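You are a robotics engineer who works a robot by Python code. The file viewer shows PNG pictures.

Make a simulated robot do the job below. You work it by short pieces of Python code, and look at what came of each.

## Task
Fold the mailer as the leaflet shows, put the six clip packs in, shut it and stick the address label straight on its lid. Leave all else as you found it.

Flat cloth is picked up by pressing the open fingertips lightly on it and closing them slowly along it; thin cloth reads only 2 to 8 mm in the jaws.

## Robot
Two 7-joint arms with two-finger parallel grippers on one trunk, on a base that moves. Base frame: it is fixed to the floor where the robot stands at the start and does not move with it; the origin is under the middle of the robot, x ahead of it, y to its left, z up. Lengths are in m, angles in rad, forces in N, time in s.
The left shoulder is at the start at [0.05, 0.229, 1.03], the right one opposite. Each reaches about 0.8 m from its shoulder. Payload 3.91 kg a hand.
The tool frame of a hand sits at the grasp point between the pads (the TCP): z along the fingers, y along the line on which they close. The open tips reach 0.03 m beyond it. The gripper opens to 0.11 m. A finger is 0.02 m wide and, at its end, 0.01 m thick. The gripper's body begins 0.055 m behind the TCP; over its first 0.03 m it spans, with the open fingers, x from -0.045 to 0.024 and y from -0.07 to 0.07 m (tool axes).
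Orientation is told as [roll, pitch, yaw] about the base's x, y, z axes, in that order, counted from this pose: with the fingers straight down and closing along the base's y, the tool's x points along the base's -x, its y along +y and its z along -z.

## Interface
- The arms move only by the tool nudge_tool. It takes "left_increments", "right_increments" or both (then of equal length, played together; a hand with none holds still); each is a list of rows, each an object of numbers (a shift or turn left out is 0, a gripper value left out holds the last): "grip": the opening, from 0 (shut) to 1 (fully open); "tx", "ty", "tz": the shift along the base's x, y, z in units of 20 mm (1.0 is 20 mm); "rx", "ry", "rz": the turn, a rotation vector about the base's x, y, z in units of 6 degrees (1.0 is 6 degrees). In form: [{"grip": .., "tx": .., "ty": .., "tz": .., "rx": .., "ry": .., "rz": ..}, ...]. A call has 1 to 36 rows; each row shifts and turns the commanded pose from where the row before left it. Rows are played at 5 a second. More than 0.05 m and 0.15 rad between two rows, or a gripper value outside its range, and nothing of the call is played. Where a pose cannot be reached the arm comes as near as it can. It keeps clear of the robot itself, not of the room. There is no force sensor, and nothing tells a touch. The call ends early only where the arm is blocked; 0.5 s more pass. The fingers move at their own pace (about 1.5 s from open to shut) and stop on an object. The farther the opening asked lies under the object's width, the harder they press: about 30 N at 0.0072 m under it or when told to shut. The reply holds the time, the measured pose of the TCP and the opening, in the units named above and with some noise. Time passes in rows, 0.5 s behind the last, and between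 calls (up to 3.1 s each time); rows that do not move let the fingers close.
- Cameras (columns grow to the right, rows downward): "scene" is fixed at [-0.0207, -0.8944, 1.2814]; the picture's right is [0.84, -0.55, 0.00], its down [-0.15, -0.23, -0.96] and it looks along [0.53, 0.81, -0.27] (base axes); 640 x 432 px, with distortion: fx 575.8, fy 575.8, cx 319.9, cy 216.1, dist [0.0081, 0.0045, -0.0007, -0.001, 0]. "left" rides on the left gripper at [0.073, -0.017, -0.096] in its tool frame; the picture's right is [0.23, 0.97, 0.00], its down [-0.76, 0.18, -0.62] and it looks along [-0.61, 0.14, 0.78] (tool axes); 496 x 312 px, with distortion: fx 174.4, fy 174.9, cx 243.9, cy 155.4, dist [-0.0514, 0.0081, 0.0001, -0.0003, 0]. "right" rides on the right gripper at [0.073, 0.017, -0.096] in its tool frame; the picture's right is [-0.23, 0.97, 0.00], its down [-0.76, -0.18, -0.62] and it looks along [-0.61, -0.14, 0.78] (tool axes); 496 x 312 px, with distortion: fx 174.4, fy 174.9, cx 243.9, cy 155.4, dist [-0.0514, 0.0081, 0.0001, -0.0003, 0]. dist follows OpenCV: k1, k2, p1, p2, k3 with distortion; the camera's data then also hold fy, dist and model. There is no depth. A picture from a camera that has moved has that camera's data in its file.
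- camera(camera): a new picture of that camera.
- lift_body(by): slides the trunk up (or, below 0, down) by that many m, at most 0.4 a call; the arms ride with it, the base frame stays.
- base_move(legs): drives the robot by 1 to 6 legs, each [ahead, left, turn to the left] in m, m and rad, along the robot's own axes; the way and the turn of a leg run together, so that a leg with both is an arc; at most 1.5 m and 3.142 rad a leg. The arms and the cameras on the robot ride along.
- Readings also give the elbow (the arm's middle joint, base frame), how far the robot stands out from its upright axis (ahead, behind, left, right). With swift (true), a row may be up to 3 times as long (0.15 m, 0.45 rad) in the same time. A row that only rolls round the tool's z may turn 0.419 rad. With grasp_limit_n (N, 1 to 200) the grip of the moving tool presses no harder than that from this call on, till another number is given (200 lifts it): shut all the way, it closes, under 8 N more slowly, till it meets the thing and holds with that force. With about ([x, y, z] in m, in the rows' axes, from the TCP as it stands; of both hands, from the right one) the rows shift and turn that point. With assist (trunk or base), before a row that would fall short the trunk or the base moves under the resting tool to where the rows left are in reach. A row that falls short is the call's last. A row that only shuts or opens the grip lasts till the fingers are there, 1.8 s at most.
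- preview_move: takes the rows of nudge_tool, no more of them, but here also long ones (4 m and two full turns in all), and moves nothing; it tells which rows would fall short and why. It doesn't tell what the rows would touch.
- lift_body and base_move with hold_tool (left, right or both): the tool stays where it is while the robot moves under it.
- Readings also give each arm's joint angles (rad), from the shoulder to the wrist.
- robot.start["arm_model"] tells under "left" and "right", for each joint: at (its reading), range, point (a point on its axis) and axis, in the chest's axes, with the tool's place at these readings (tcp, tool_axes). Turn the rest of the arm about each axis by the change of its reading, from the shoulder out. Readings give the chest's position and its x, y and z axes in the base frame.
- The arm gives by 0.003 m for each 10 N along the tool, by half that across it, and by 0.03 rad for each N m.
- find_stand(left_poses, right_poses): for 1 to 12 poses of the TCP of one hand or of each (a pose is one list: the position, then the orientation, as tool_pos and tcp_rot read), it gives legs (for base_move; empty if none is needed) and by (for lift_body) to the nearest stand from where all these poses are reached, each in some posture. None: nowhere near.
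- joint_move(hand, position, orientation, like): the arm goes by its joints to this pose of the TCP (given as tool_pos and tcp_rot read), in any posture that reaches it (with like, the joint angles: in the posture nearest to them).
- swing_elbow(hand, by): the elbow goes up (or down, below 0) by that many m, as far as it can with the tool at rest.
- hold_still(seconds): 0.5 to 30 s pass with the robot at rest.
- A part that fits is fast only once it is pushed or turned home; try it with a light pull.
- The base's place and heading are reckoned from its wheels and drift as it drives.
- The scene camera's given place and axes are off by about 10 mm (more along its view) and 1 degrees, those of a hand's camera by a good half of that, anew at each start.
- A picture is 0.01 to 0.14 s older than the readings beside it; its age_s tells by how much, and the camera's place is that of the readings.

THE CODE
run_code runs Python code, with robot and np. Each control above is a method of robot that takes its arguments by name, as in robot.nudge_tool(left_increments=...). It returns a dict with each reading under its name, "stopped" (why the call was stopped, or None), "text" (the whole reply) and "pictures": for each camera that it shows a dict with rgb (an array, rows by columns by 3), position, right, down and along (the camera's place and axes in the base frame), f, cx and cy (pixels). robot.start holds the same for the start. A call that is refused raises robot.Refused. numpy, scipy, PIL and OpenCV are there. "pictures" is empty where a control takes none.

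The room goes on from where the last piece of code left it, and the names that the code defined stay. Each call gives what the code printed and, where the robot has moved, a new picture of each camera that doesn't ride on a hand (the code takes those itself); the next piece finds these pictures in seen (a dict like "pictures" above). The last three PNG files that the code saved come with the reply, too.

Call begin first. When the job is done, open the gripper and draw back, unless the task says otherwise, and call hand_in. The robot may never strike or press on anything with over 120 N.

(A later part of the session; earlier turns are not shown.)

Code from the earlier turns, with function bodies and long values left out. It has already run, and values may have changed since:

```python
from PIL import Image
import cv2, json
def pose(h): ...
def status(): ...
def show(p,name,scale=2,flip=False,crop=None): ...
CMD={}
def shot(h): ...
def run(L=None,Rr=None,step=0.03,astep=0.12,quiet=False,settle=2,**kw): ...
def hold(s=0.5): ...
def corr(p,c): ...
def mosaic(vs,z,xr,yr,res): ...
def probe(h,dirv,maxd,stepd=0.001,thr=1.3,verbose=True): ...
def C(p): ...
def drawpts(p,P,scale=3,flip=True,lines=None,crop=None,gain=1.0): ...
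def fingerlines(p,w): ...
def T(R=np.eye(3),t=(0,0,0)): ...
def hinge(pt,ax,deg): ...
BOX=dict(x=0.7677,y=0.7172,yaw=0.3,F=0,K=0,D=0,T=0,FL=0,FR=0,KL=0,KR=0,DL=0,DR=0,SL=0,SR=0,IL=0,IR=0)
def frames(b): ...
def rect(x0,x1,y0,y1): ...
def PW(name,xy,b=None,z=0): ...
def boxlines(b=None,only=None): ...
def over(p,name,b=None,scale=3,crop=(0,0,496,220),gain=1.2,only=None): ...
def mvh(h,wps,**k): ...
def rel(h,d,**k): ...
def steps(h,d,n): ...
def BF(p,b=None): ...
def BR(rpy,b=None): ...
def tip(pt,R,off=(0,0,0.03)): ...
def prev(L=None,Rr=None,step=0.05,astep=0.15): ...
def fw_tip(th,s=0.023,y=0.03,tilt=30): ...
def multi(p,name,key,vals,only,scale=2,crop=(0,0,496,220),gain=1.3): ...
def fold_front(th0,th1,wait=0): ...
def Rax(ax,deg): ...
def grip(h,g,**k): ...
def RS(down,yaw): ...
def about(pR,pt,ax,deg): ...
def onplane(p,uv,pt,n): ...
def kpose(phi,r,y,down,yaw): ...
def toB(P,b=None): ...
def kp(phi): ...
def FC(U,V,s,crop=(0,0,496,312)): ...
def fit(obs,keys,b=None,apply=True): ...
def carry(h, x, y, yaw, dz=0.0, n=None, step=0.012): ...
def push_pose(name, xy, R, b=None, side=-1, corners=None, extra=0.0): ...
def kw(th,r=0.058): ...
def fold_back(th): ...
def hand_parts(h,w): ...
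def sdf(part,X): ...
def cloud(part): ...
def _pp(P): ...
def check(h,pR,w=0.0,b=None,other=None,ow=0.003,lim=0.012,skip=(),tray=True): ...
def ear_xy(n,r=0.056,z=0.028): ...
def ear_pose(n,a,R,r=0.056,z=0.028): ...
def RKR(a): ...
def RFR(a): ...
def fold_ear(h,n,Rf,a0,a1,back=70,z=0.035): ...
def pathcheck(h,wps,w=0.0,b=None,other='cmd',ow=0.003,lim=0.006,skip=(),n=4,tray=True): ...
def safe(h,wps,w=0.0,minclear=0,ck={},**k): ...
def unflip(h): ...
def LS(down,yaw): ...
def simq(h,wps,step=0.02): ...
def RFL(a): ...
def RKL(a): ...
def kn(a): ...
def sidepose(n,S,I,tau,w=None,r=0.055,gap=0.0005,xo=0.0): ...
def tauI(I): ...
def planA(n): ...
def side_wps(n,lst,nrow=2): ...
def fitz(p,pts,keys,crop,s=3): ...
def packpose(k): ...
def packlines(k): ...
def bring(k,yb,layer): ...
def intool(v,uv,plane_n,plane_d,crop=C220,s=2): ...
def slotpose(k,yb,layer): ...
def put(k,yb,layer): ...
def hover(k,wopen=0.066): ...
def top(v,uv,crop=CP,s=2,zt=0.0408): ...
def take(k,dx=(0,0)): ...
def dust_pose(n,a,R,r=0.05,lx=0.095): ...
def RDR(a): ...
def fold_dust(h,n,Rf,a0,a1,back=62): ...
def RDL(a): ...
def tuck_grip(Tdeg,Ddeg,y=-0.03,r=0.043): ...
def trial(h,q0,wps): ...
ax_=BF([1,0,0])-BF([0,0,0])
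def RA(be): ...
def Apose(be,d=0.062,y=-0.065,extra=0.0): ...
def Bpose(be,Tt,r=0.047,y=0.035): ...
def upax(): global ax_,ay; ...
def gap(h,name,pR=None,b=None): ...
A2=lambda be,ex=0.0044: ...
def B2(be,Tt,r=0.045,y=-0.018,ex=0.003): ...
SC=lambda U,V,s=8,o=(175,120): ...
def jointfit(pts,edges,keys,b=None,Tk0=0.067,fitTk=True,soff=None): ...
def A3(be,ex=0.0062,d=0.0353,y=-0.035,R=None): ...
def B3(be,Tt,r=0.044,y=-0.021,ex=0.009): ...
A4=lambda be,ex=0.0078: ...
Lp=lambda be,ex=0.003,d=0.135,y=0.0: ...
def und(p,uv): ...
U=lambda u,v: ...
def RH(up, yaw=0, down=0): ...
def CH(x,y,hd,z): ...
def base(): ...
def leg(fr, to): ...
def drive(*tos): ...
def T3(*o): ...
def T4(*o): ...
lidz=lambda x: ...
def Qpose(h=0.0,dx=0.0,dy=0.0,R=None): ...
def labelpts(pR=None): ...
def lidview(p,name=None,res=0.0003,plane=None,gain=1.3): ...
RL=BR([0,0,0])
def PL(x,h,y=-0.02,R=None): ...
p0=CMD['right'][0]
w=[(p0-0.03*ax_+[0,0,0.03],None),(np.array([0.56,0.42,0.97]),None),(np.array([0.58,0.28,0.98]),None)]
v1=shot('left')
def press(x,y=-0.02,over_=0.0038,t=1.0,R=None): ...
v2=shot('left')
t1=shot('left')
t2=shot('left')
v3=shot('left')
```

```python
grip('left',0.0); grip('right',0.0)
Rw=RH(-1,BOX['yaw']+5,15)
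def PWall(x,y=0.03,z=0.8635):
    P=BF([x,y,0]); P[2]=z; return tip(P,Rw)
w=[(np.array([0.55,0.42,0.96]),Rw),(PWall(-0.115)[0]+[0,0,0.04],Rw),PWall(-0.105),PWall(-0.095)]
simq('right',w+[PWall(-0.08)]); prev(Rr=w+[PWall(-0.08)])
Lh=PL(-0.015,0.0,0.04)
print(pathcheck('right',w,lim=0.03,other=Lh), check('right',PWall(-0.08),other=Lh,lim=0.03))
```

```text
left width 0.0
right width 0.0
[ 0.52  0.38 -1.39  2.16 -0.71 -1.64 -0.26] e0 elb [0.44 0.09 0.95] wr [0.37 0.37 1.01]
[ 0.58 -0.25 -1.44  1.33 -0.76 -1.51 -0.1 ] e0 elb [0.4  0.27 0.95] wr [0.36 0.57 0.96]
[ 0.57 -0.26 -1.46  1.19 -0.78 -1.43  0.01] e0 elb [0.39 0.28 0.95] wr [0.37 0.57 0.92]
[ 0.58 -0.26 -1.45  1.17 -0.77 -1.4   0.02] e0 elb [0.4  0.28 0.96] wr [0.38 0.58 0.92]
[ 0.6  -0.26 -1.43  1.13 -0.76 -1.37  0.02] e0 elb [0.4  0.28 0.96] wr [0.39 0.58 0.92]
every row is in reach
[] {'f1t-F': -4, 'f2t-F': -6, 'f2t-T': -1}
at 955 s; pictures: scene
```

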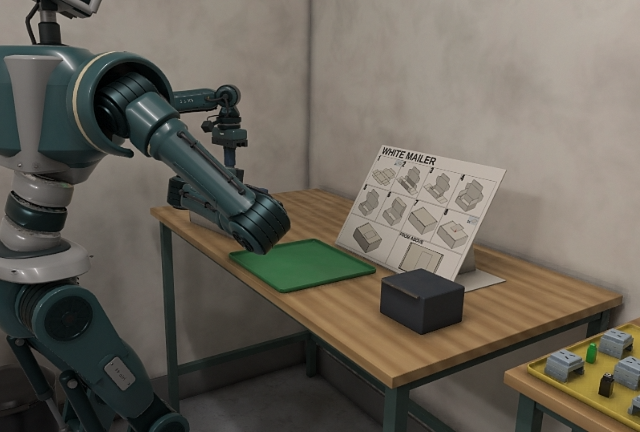

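```python
mvh('left',[PL(-0.03,0.012,0.04)],step=0.015,quiet=True); mvh('left',[PL(-0.03,0.002,0.04)],step=0.004,quiet=True)
w=[(np.array([0.55,0.42,0.96]),Rw),(PWall(-0.115)[0]+[0,0,0.04],Rw),PWall(-0.105,z=0.861),PWall(-0.095,z=0.861)]
safe('right',w,step=0.015)
for i in range(5):
    mvh('left',[(CMD['left'][0]+[0,0,-0.0015],None,dict(n=1))],quiet=True)
    p,R=pose('left'); d=p-CMD['left'][0]; zt=(p+R@[0,0,0.03])[2]; print(i,round(zt,4),(d*1000).round(1))
    if d[2]>0.003: break
u0=shot('left')
mvh('left',[(CMD['left'][0]-0.0035*ax_,None,dict(n=3))])
u1=shot('left'); pr=shot('right')
Image.fromarray(np.vstack([drawpts(p,[],3,crop=(0,0,440,150),gain=1.2) for p in (u0,u1)])).save('l.png'); show(pr,'r.png',3,True,(120,0,400,200))
```

```text
L [0.6459 0.6477 0.9055] dev [ 1.9 -2.5 -0.3] [-0.2 -0.1  0.2] w 0.0 | R [0.5535 0.6216 0.8696] dev [-0.1 -0.4  0.8] [ 0.  -0.1 -0. ] w 0.0 |  elbL y 0.7684
0 0.8748 [ 3.  -1.8  0.5]
1 0.8752 [ 1.8 -2.   2.4]
2 0.8751 [ 1.7 -2.   3.8]
L [0.6439 0.648  0.9055] dev [ 3.4 -1.6  4.2] [-0.2 -0.5  0.2] w 0.0 | R [0.5533 0.6214 0.8699] dev [-0.3 -0.6  1.1] [ 0.  -0.1 -0. ] w 0.0 |  elbL y 0.7729
at 968 s; pictures: scene, l.png, r.png
```

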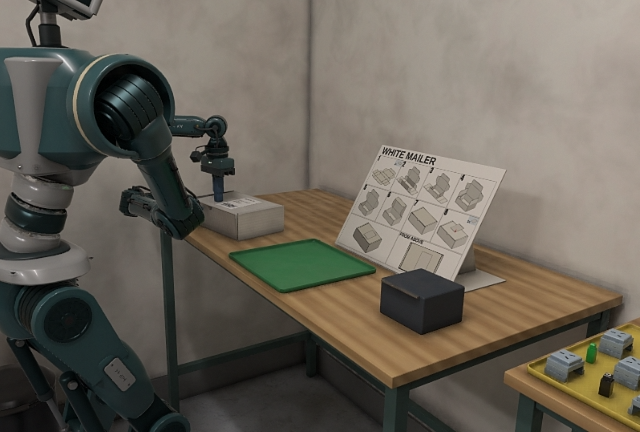

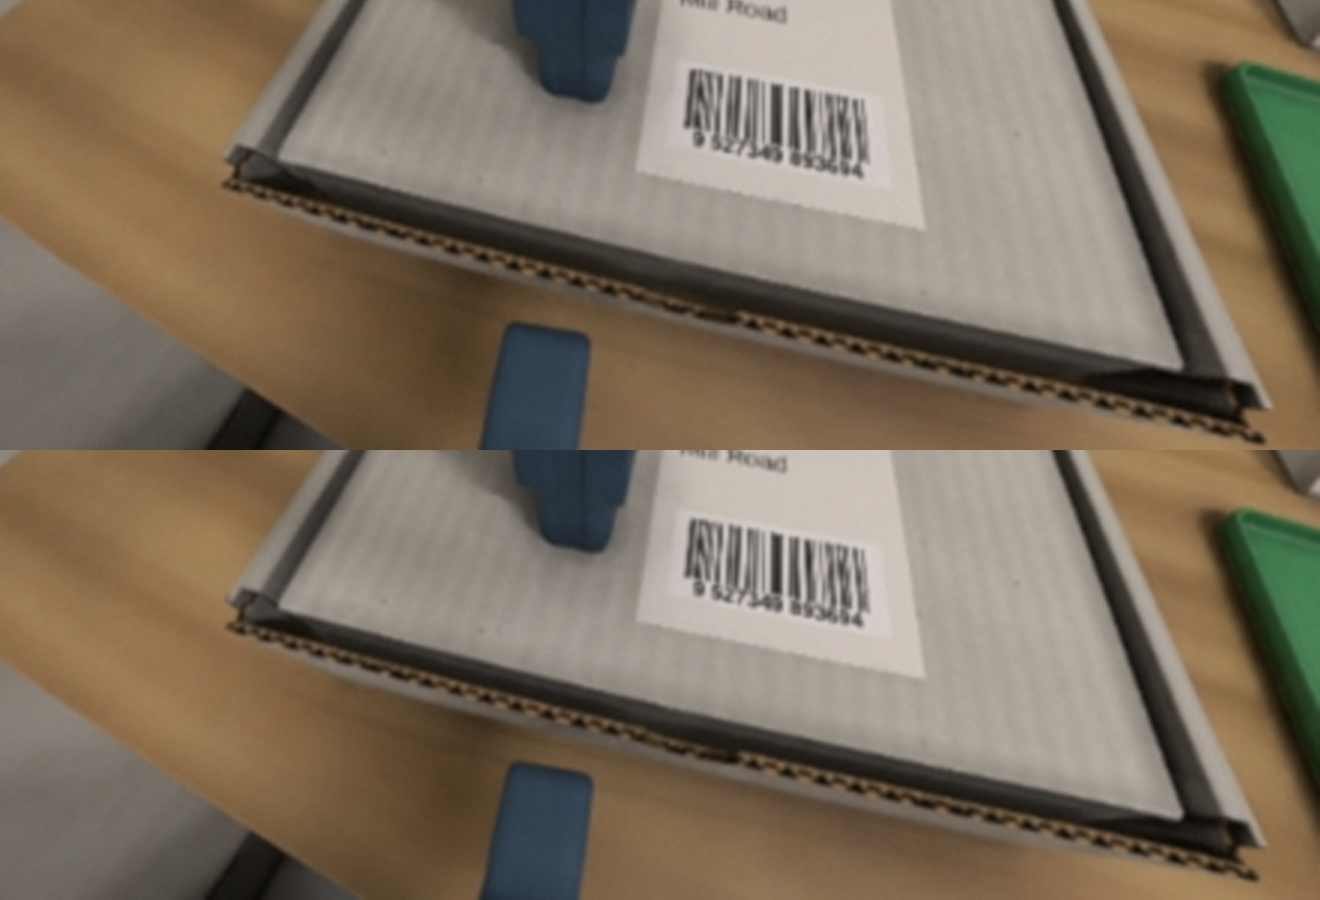

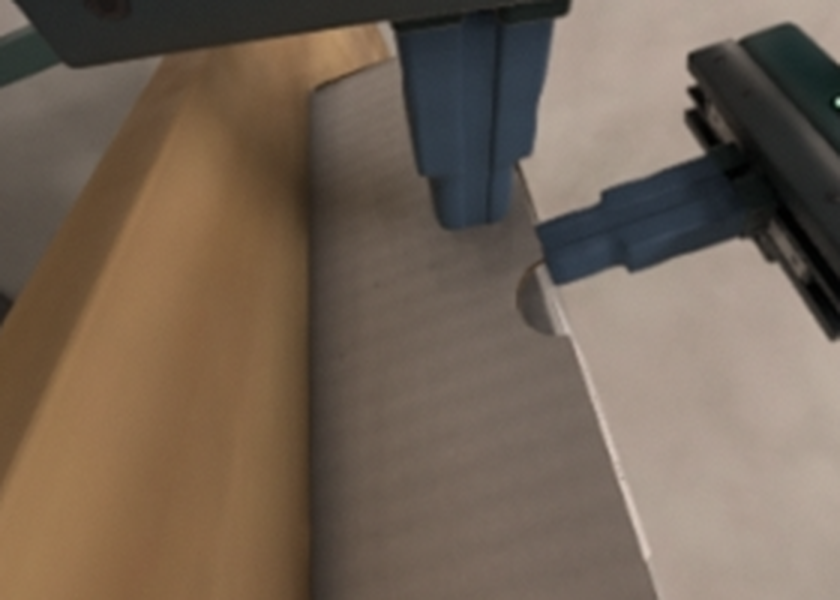

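```python
mvh('right',[PWall(-0.087,z=0.861)],step=0.003)
u2=shot('left')
mvh('right',[PWall(-0.083,z=0.861)],step=0.002)
u3=shot('left')
Image.fromarray(np.vstack([drawpts(p,[],3,crop=(0,0,440,130),gain=1.2) for p in (u1,u2,u3)])).save('l.png')
```

```text
L [0.6438 0.648  0.9054] dev [ 3.3 -1.6  4.1] [-0.2 -0.5  0.2] w 0.0 | R [0.5611 0.6223 0.8691] dev [-0.4 -1.1  0.3] [ 0.  -0.1 -0. ] w 0.0 |  elbL y 0.7729
L [0.6436 0.648  0.9054] dev [ 3.1 -1.6  4.1] [-0.2 -0.5  0.2] w 0.0 | R [0.5642 0.6234 0.8684] dev [-1.2 -0.6 -0.4] [ 0.  -0.1 -0. ] w 0.0 |  elbL y 0.7729
at 970 s; pictures: scene, l.png
```

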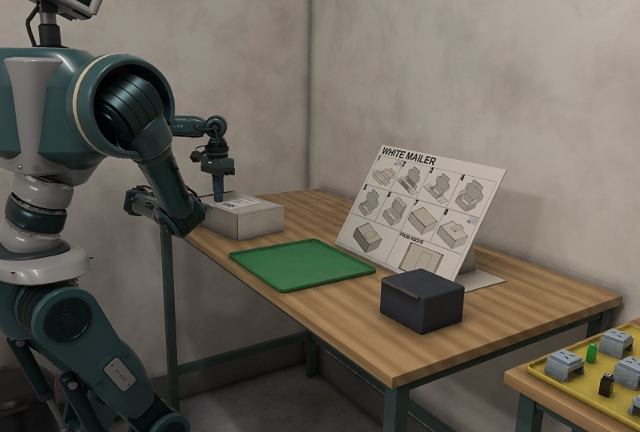

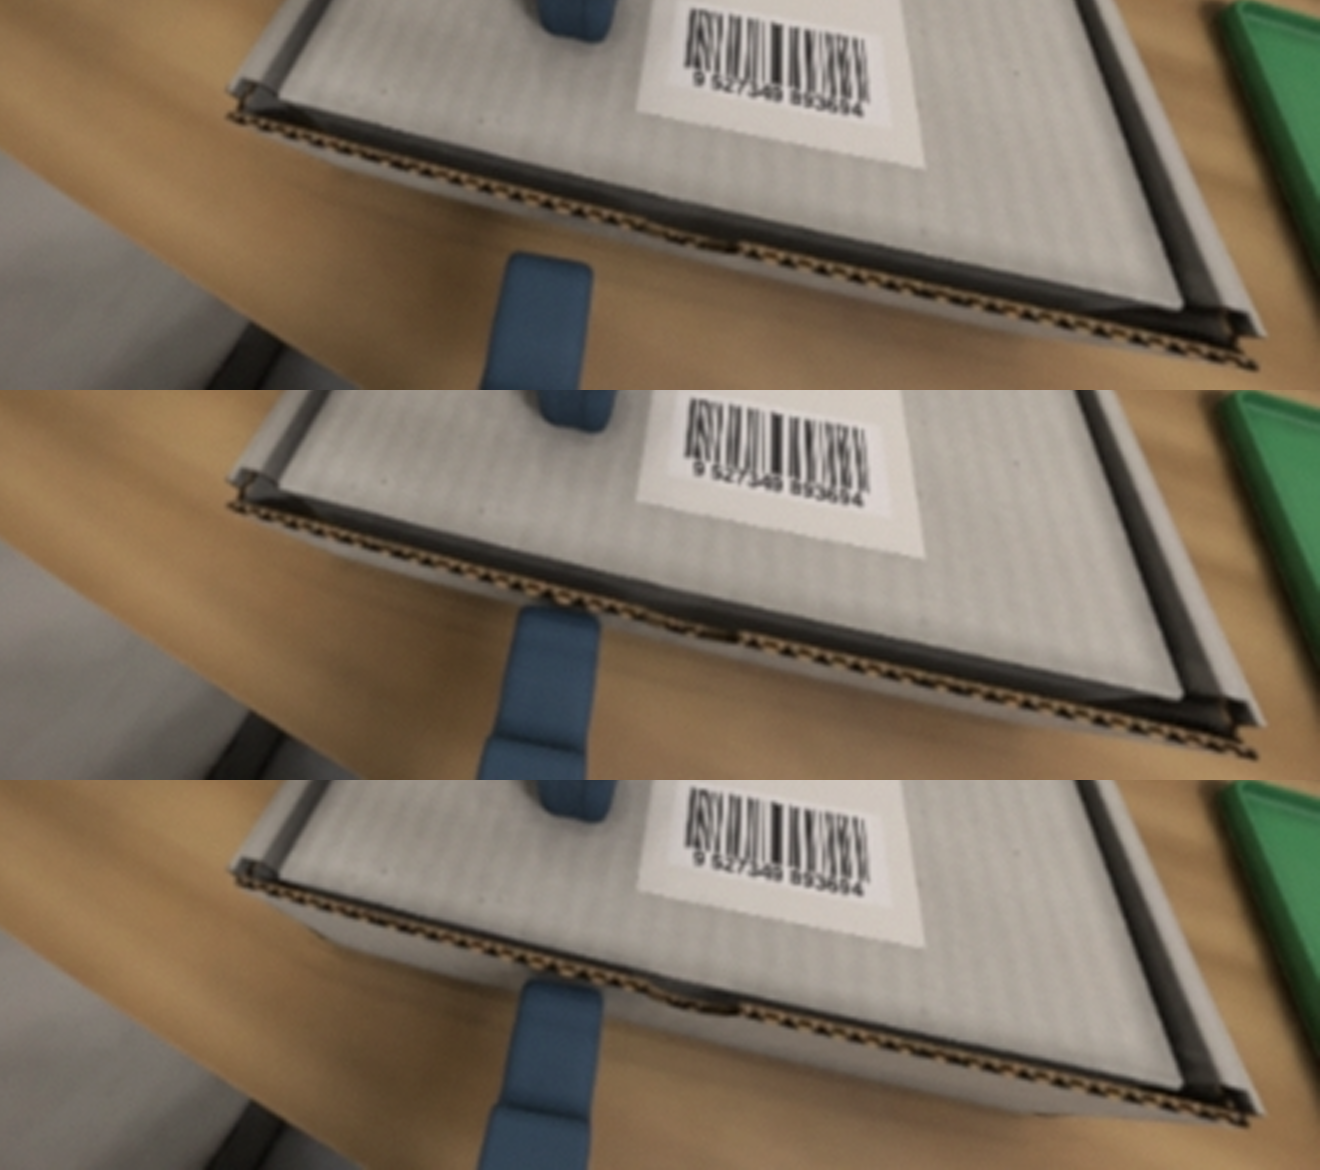

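```python
mvh('right',[PWall(-0.0812,z=0.861)],step=0.001)
u4=shot('left')
mvh('right',[PWall(-0.10,z=0.861)],step=0.003)
u5=shot('left')
mvh('left',[(CMD['left'][0]+[0,0,0.004]+0.002*ax_,None,dict(n=2)),(CMD['left'][0]+[0,0,0.016]+0.002*ax_,None,dict(n=3))])
hold(3)
u6=shot('left')
Image.fromarray(np.vstack([drawpts(p,[],3,crop=(0,0,440,130),gain=1.2) for p in (u4,u5,u6)])).save('l.png')
```

```text
L [0.6436 0.648  0.9054] dev [ 3.1 -1.6  4.1] [-0.2 -0.4  0. ] w 0.0 | R [0.5645 0.6234 0.8689] dev [-2.7 -0.9  0.1] [ 0.  -0.1 -0. ] w 0.0 |  elbL y 0.7729
L [0.6435 0.648  0.9054] dev [ 3.  -1.6  4.1] [-0.2 -0.4  0. ] w 0.0 | R [0.5491 0.6195 0.8683] dev [ 0.5 -1.7 -0.5] [-0.1 -0.1 -0. ] w 0.0 |  elbL y 0.7729
L [0.6423 0.6478 0.9189] dev [-0.2 -2.1  1.6] [-0.3 -0.2  0.1] w 0.0 | R [0.5491 0.6198 0.8683] dev [ 0.5 -1.4 -0.5] [-0.1 -0.1 -0. ] w 0.0 |  elbL y 0.7742
at 978 s; pictures: scene, l.png
```

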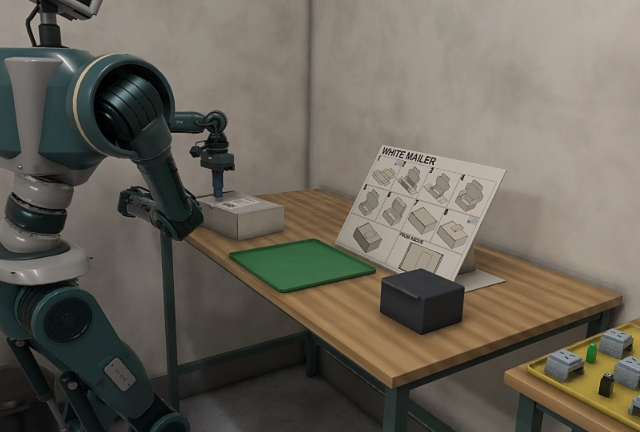

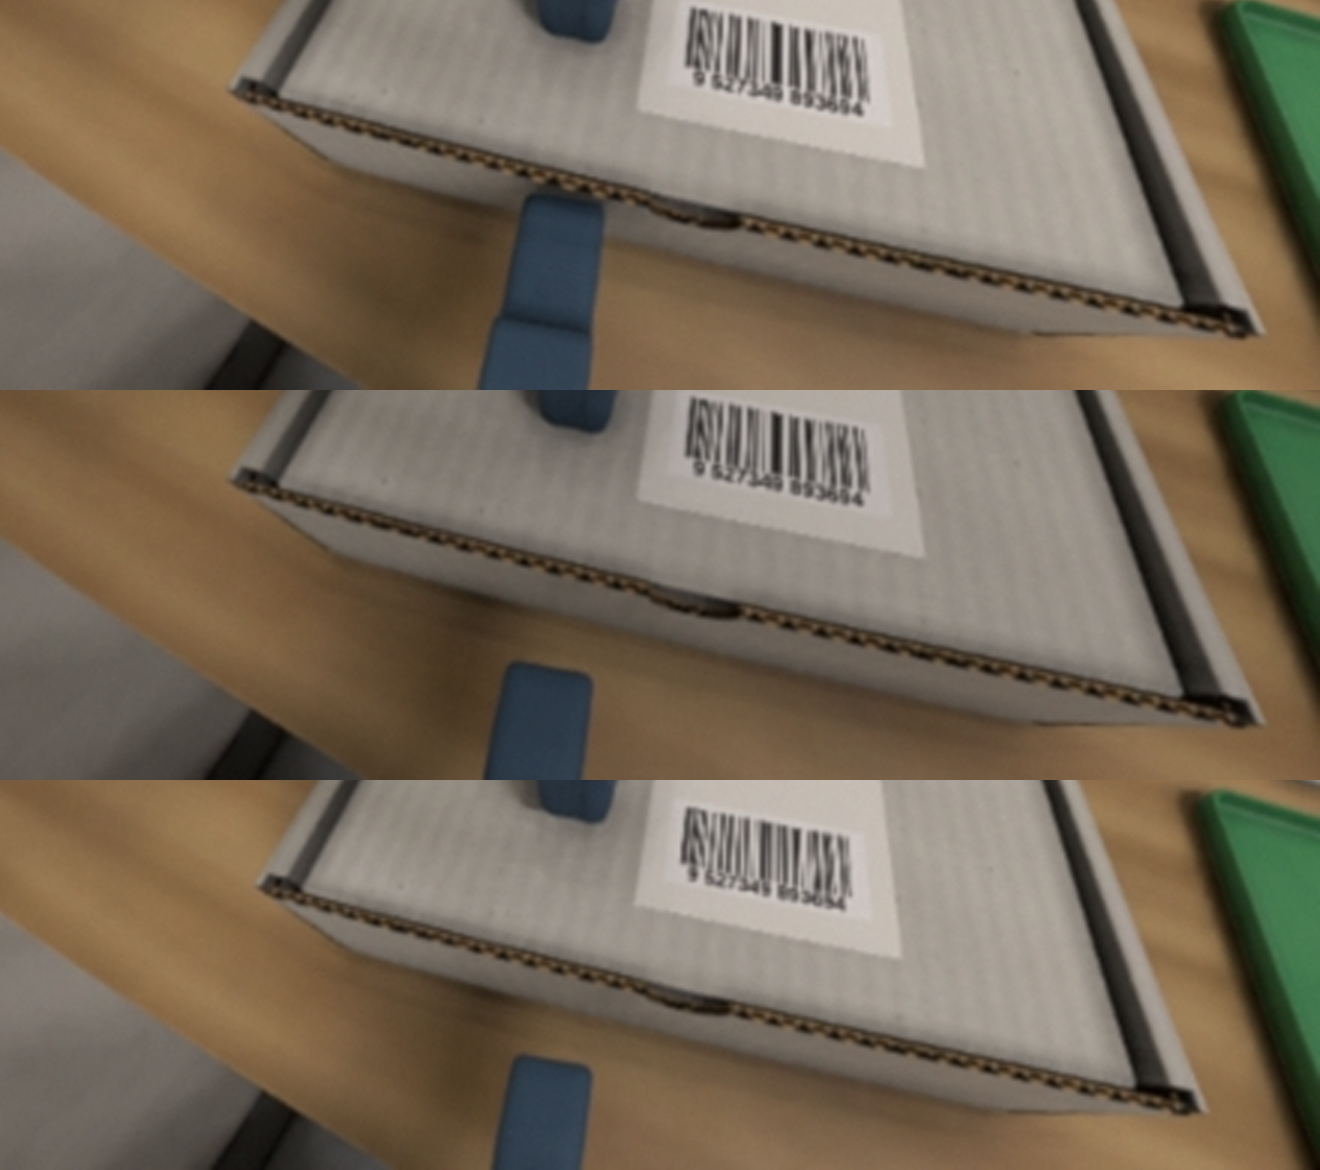

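```python
w=[(PWall(-0.125)[0]+[0,0,0.05],Rw),(np.array([0.55,0.42,0.97]),Rw),(np.array([0.57,0.30,0.99]),Rw)]
safe('right',w,step=0.02)
mvh('left',[(BF([-0.03,0.02,0.16]),RL),(BF([-0.035,-0.02,0.20]),RL)]); grip('left',1.0); grip('right',1.0)
hold(10)
v4=shot('left'); lidview(v4,'v.png',plane=lambda x:lidz(x)+0.0003); show(v4,'l.png',3,True,(40,0,440,220))
```

```text
L [0.6423 0.6479 0.9186] dev [-0.2 -2.   1.3] [-0.3 -0.2  0.1] w 0.0 | R [0.5698 0.2994 0.9882] dev [-0.2 -0.6 -1.8] [ 0.  -0.1  0. ] w 0.0 |  elbL y 0.7742
L [0.6495 0.5888 1.0055] dev [ 0.3 -1.4  2.5] [-0.3 -0.2  0.2] w 0.0 | R [0.5699 0.2997 0.9883] dev [-0.1 -0.3 -1.7] [-0.1 -0.1 -0. ] w 0.0 |  elbL y 0.7467
left width 0.1097
right width 0.1099
at 997 s; pictures: scene, v.png, l.png
```

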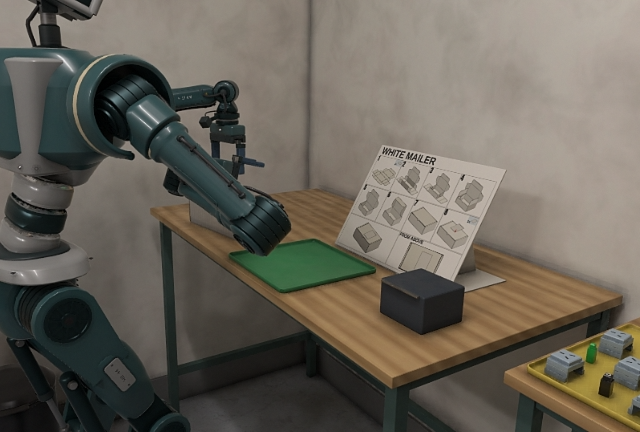

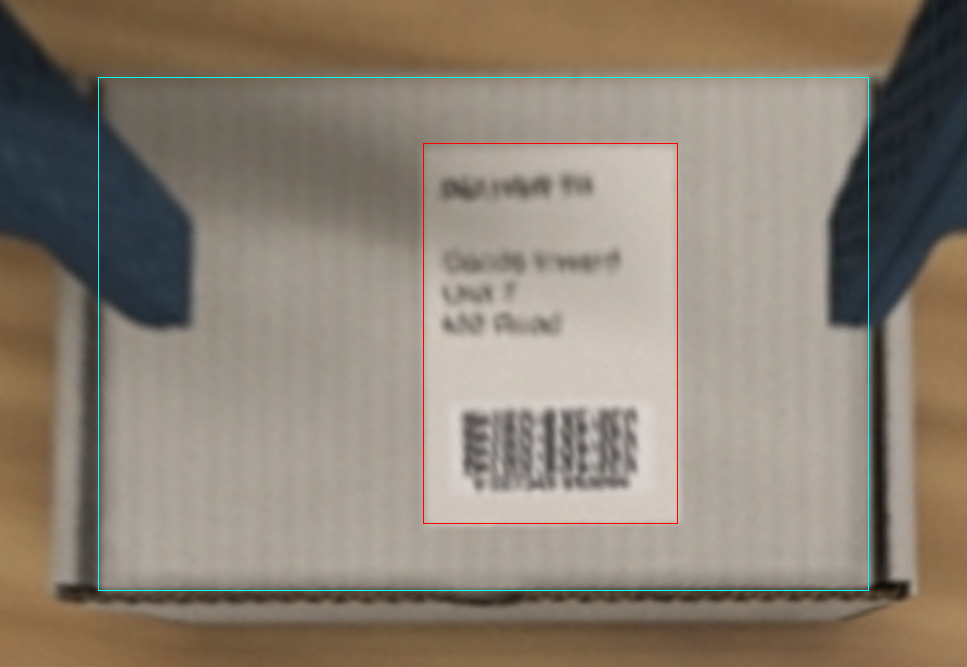

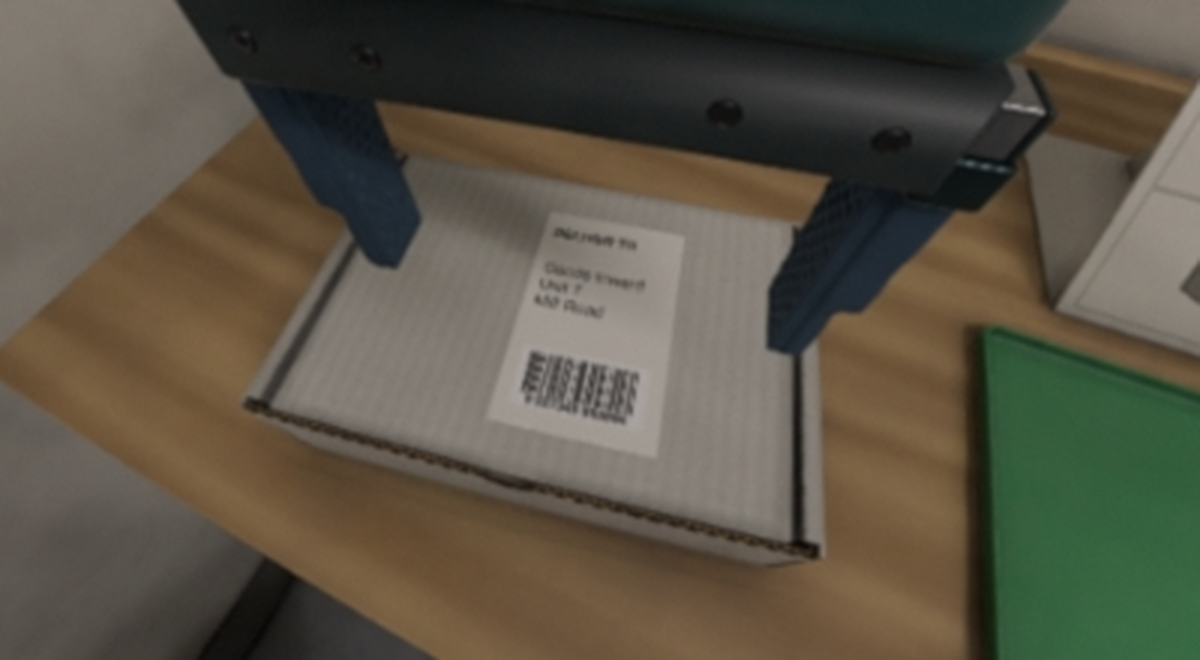

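```python
mvh('left',[(np.array([0.52,0.56,1.05]),BR([0,-5,5]))])
drive((0.12,0.15,0.15),(0.0,0.05,0.0))
hold(3)
ps=shot('scene'); s0=robot.start['pictures']['scene']['rgb']
Image.fromarray(np.vstack([cv2.resize(a[130:432,140:640],None,fx=2,fy=2,interpolation=cv2.INTER_CUBIC) for a in (s0,ps['rgb'])])).save('cmp.png')
show(ps,'s.png',8,False,(175,160,305,255))
```

```text
L [0.521  0.5573 1.0508] dev [ 1.  -2.7  0.8] [ 0.1 -0.   0. ] w 0.1097 | R [0.57   0.2993 0.9885] dev [-0.  -0.7 -1.5] [-0.1 -0.1  0. ] w 0.1099 |  elbL y 0.8049
left [0.4111 0.1599 1.0524] [ 0.  -5.  -0.6] w 0.1097 q [1.504, 0.602, -1.347, 1.976, -1.635, 1.744, -1.81] elb [0.3136, 0.4423, 1.1841]
right [ 0.3896 -0.1036  0.9889] [-75.1   0.1  89.5] w 0.1099 q [0.48, 0.848, -1.276, 2.491, -0.6, -1.522, -0.183] elb [0.1639, -0.3964, 1.0028]
t 1002.3 stopped None base [0.0022, 0.0534, 0.007] chest [0.0021, 0.0507, 1.1967]
at 1005 s; pictures: scene, cmp.png, s.png
```

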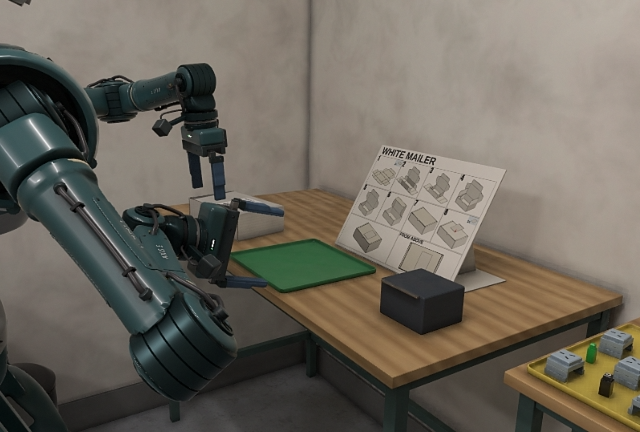

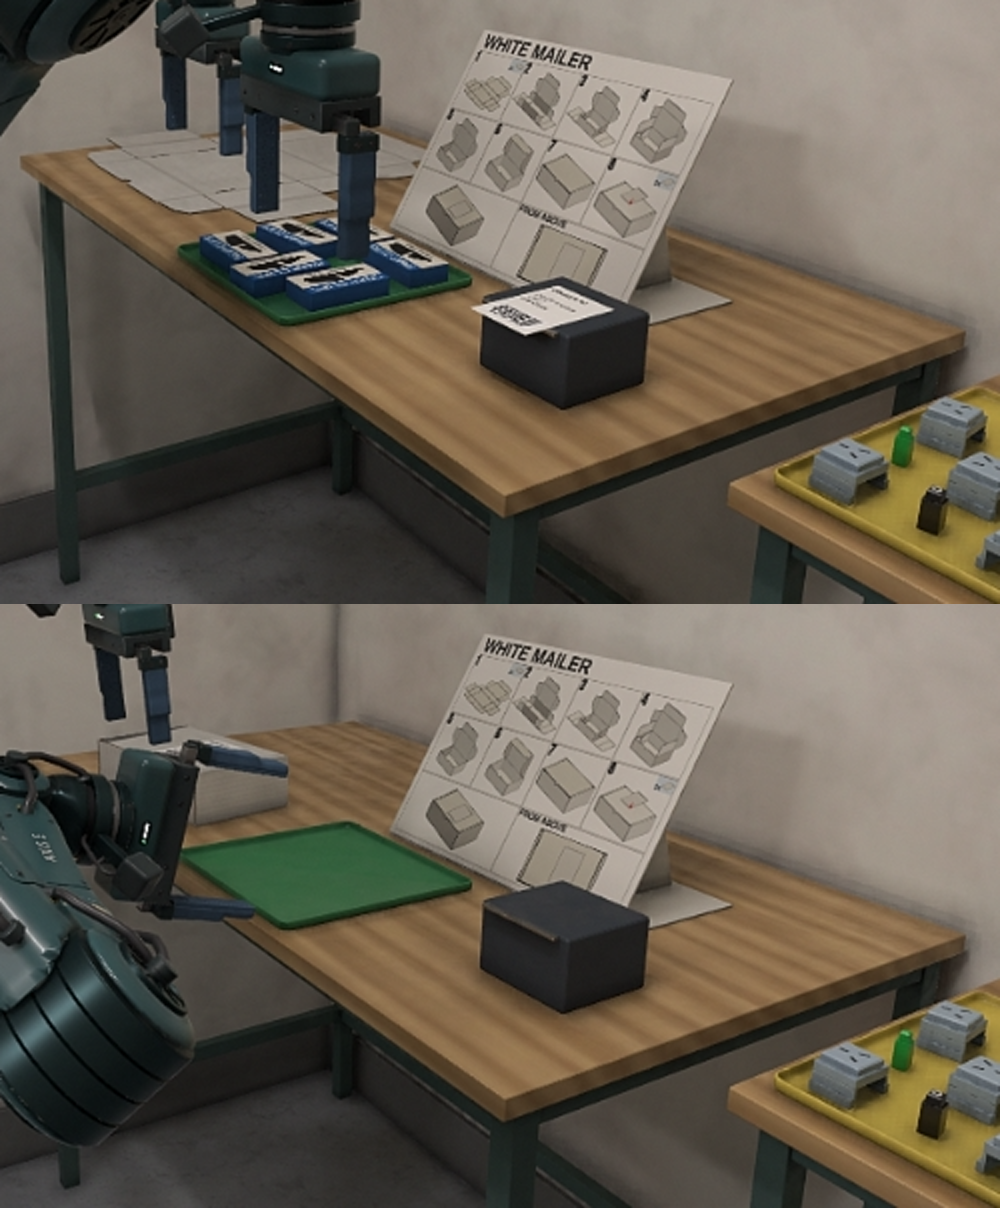

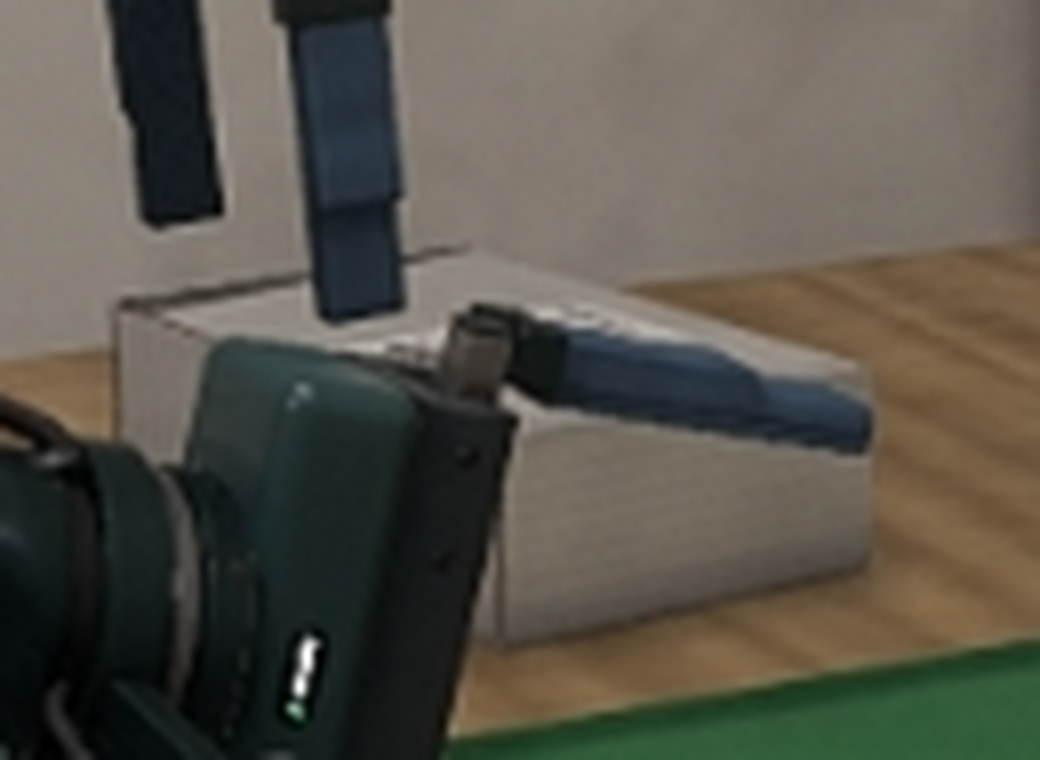

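```python
run([(np.array([0.40,0.22,1.12]),None)],[(np.array([0.39,-0.14,0.84]),None)],step=0.02)
hold(2)
ps=shot('scene'); show(ps,'s.png',8,False,(175,160,305,255)); status()
```

```text
L [0.3993 0.2196 1.1175] dev [-0.7 -0.4 -2.5] [-0.1  0.  -0. ] w 0.1097 | R [ 0.3935 -0.1373  0.8409] dev [3.5 2.7 0.9] [0. 0. 0.] w 0.1099 |  elbL y 0.4845
left [0.3993 0.2197 1.1174] [-0.1 -5.  -0.6] w 0.1097 q [1.681, 0.789, -1.319, 2.025, -1.436, 1.803, -1.911] elb [0.277, 0.4906, 1.2268]
right [ 0.3935 -0.1373  0.8408] [-75.1   0.1  89.5] w 0.1099 q [0.304, 0.881, -1.374, 2.072, -0.911, -1.246, 0.227] elb [0.1246, -0.4051, 0.992]
t 1010.0 stopped None base [0.0018, 0.053, 0.007] chest [0.0015, 0.0502, 1.1954]
at 1010 s; pictures: scene, s.png
```

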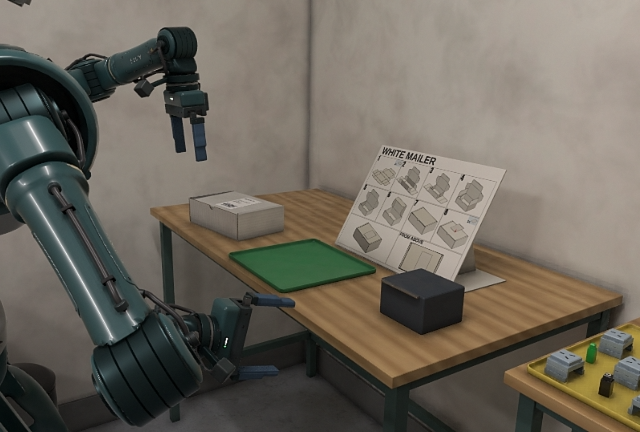

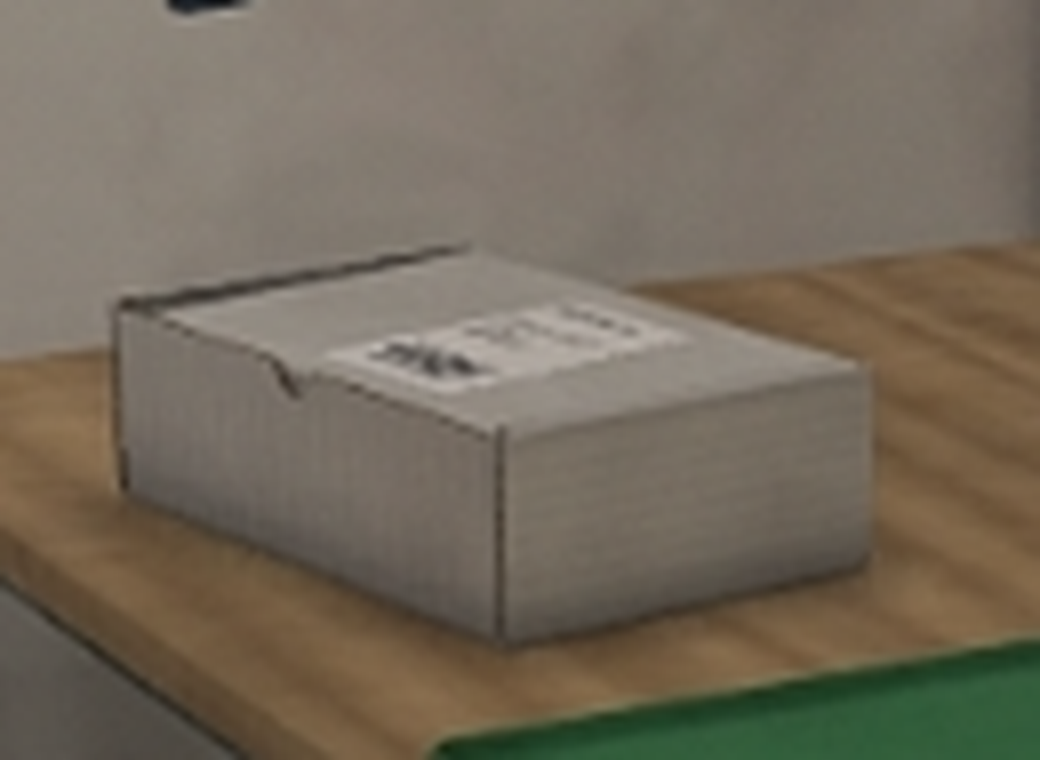

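Request:
hand_in()

```text
Handed in.
```

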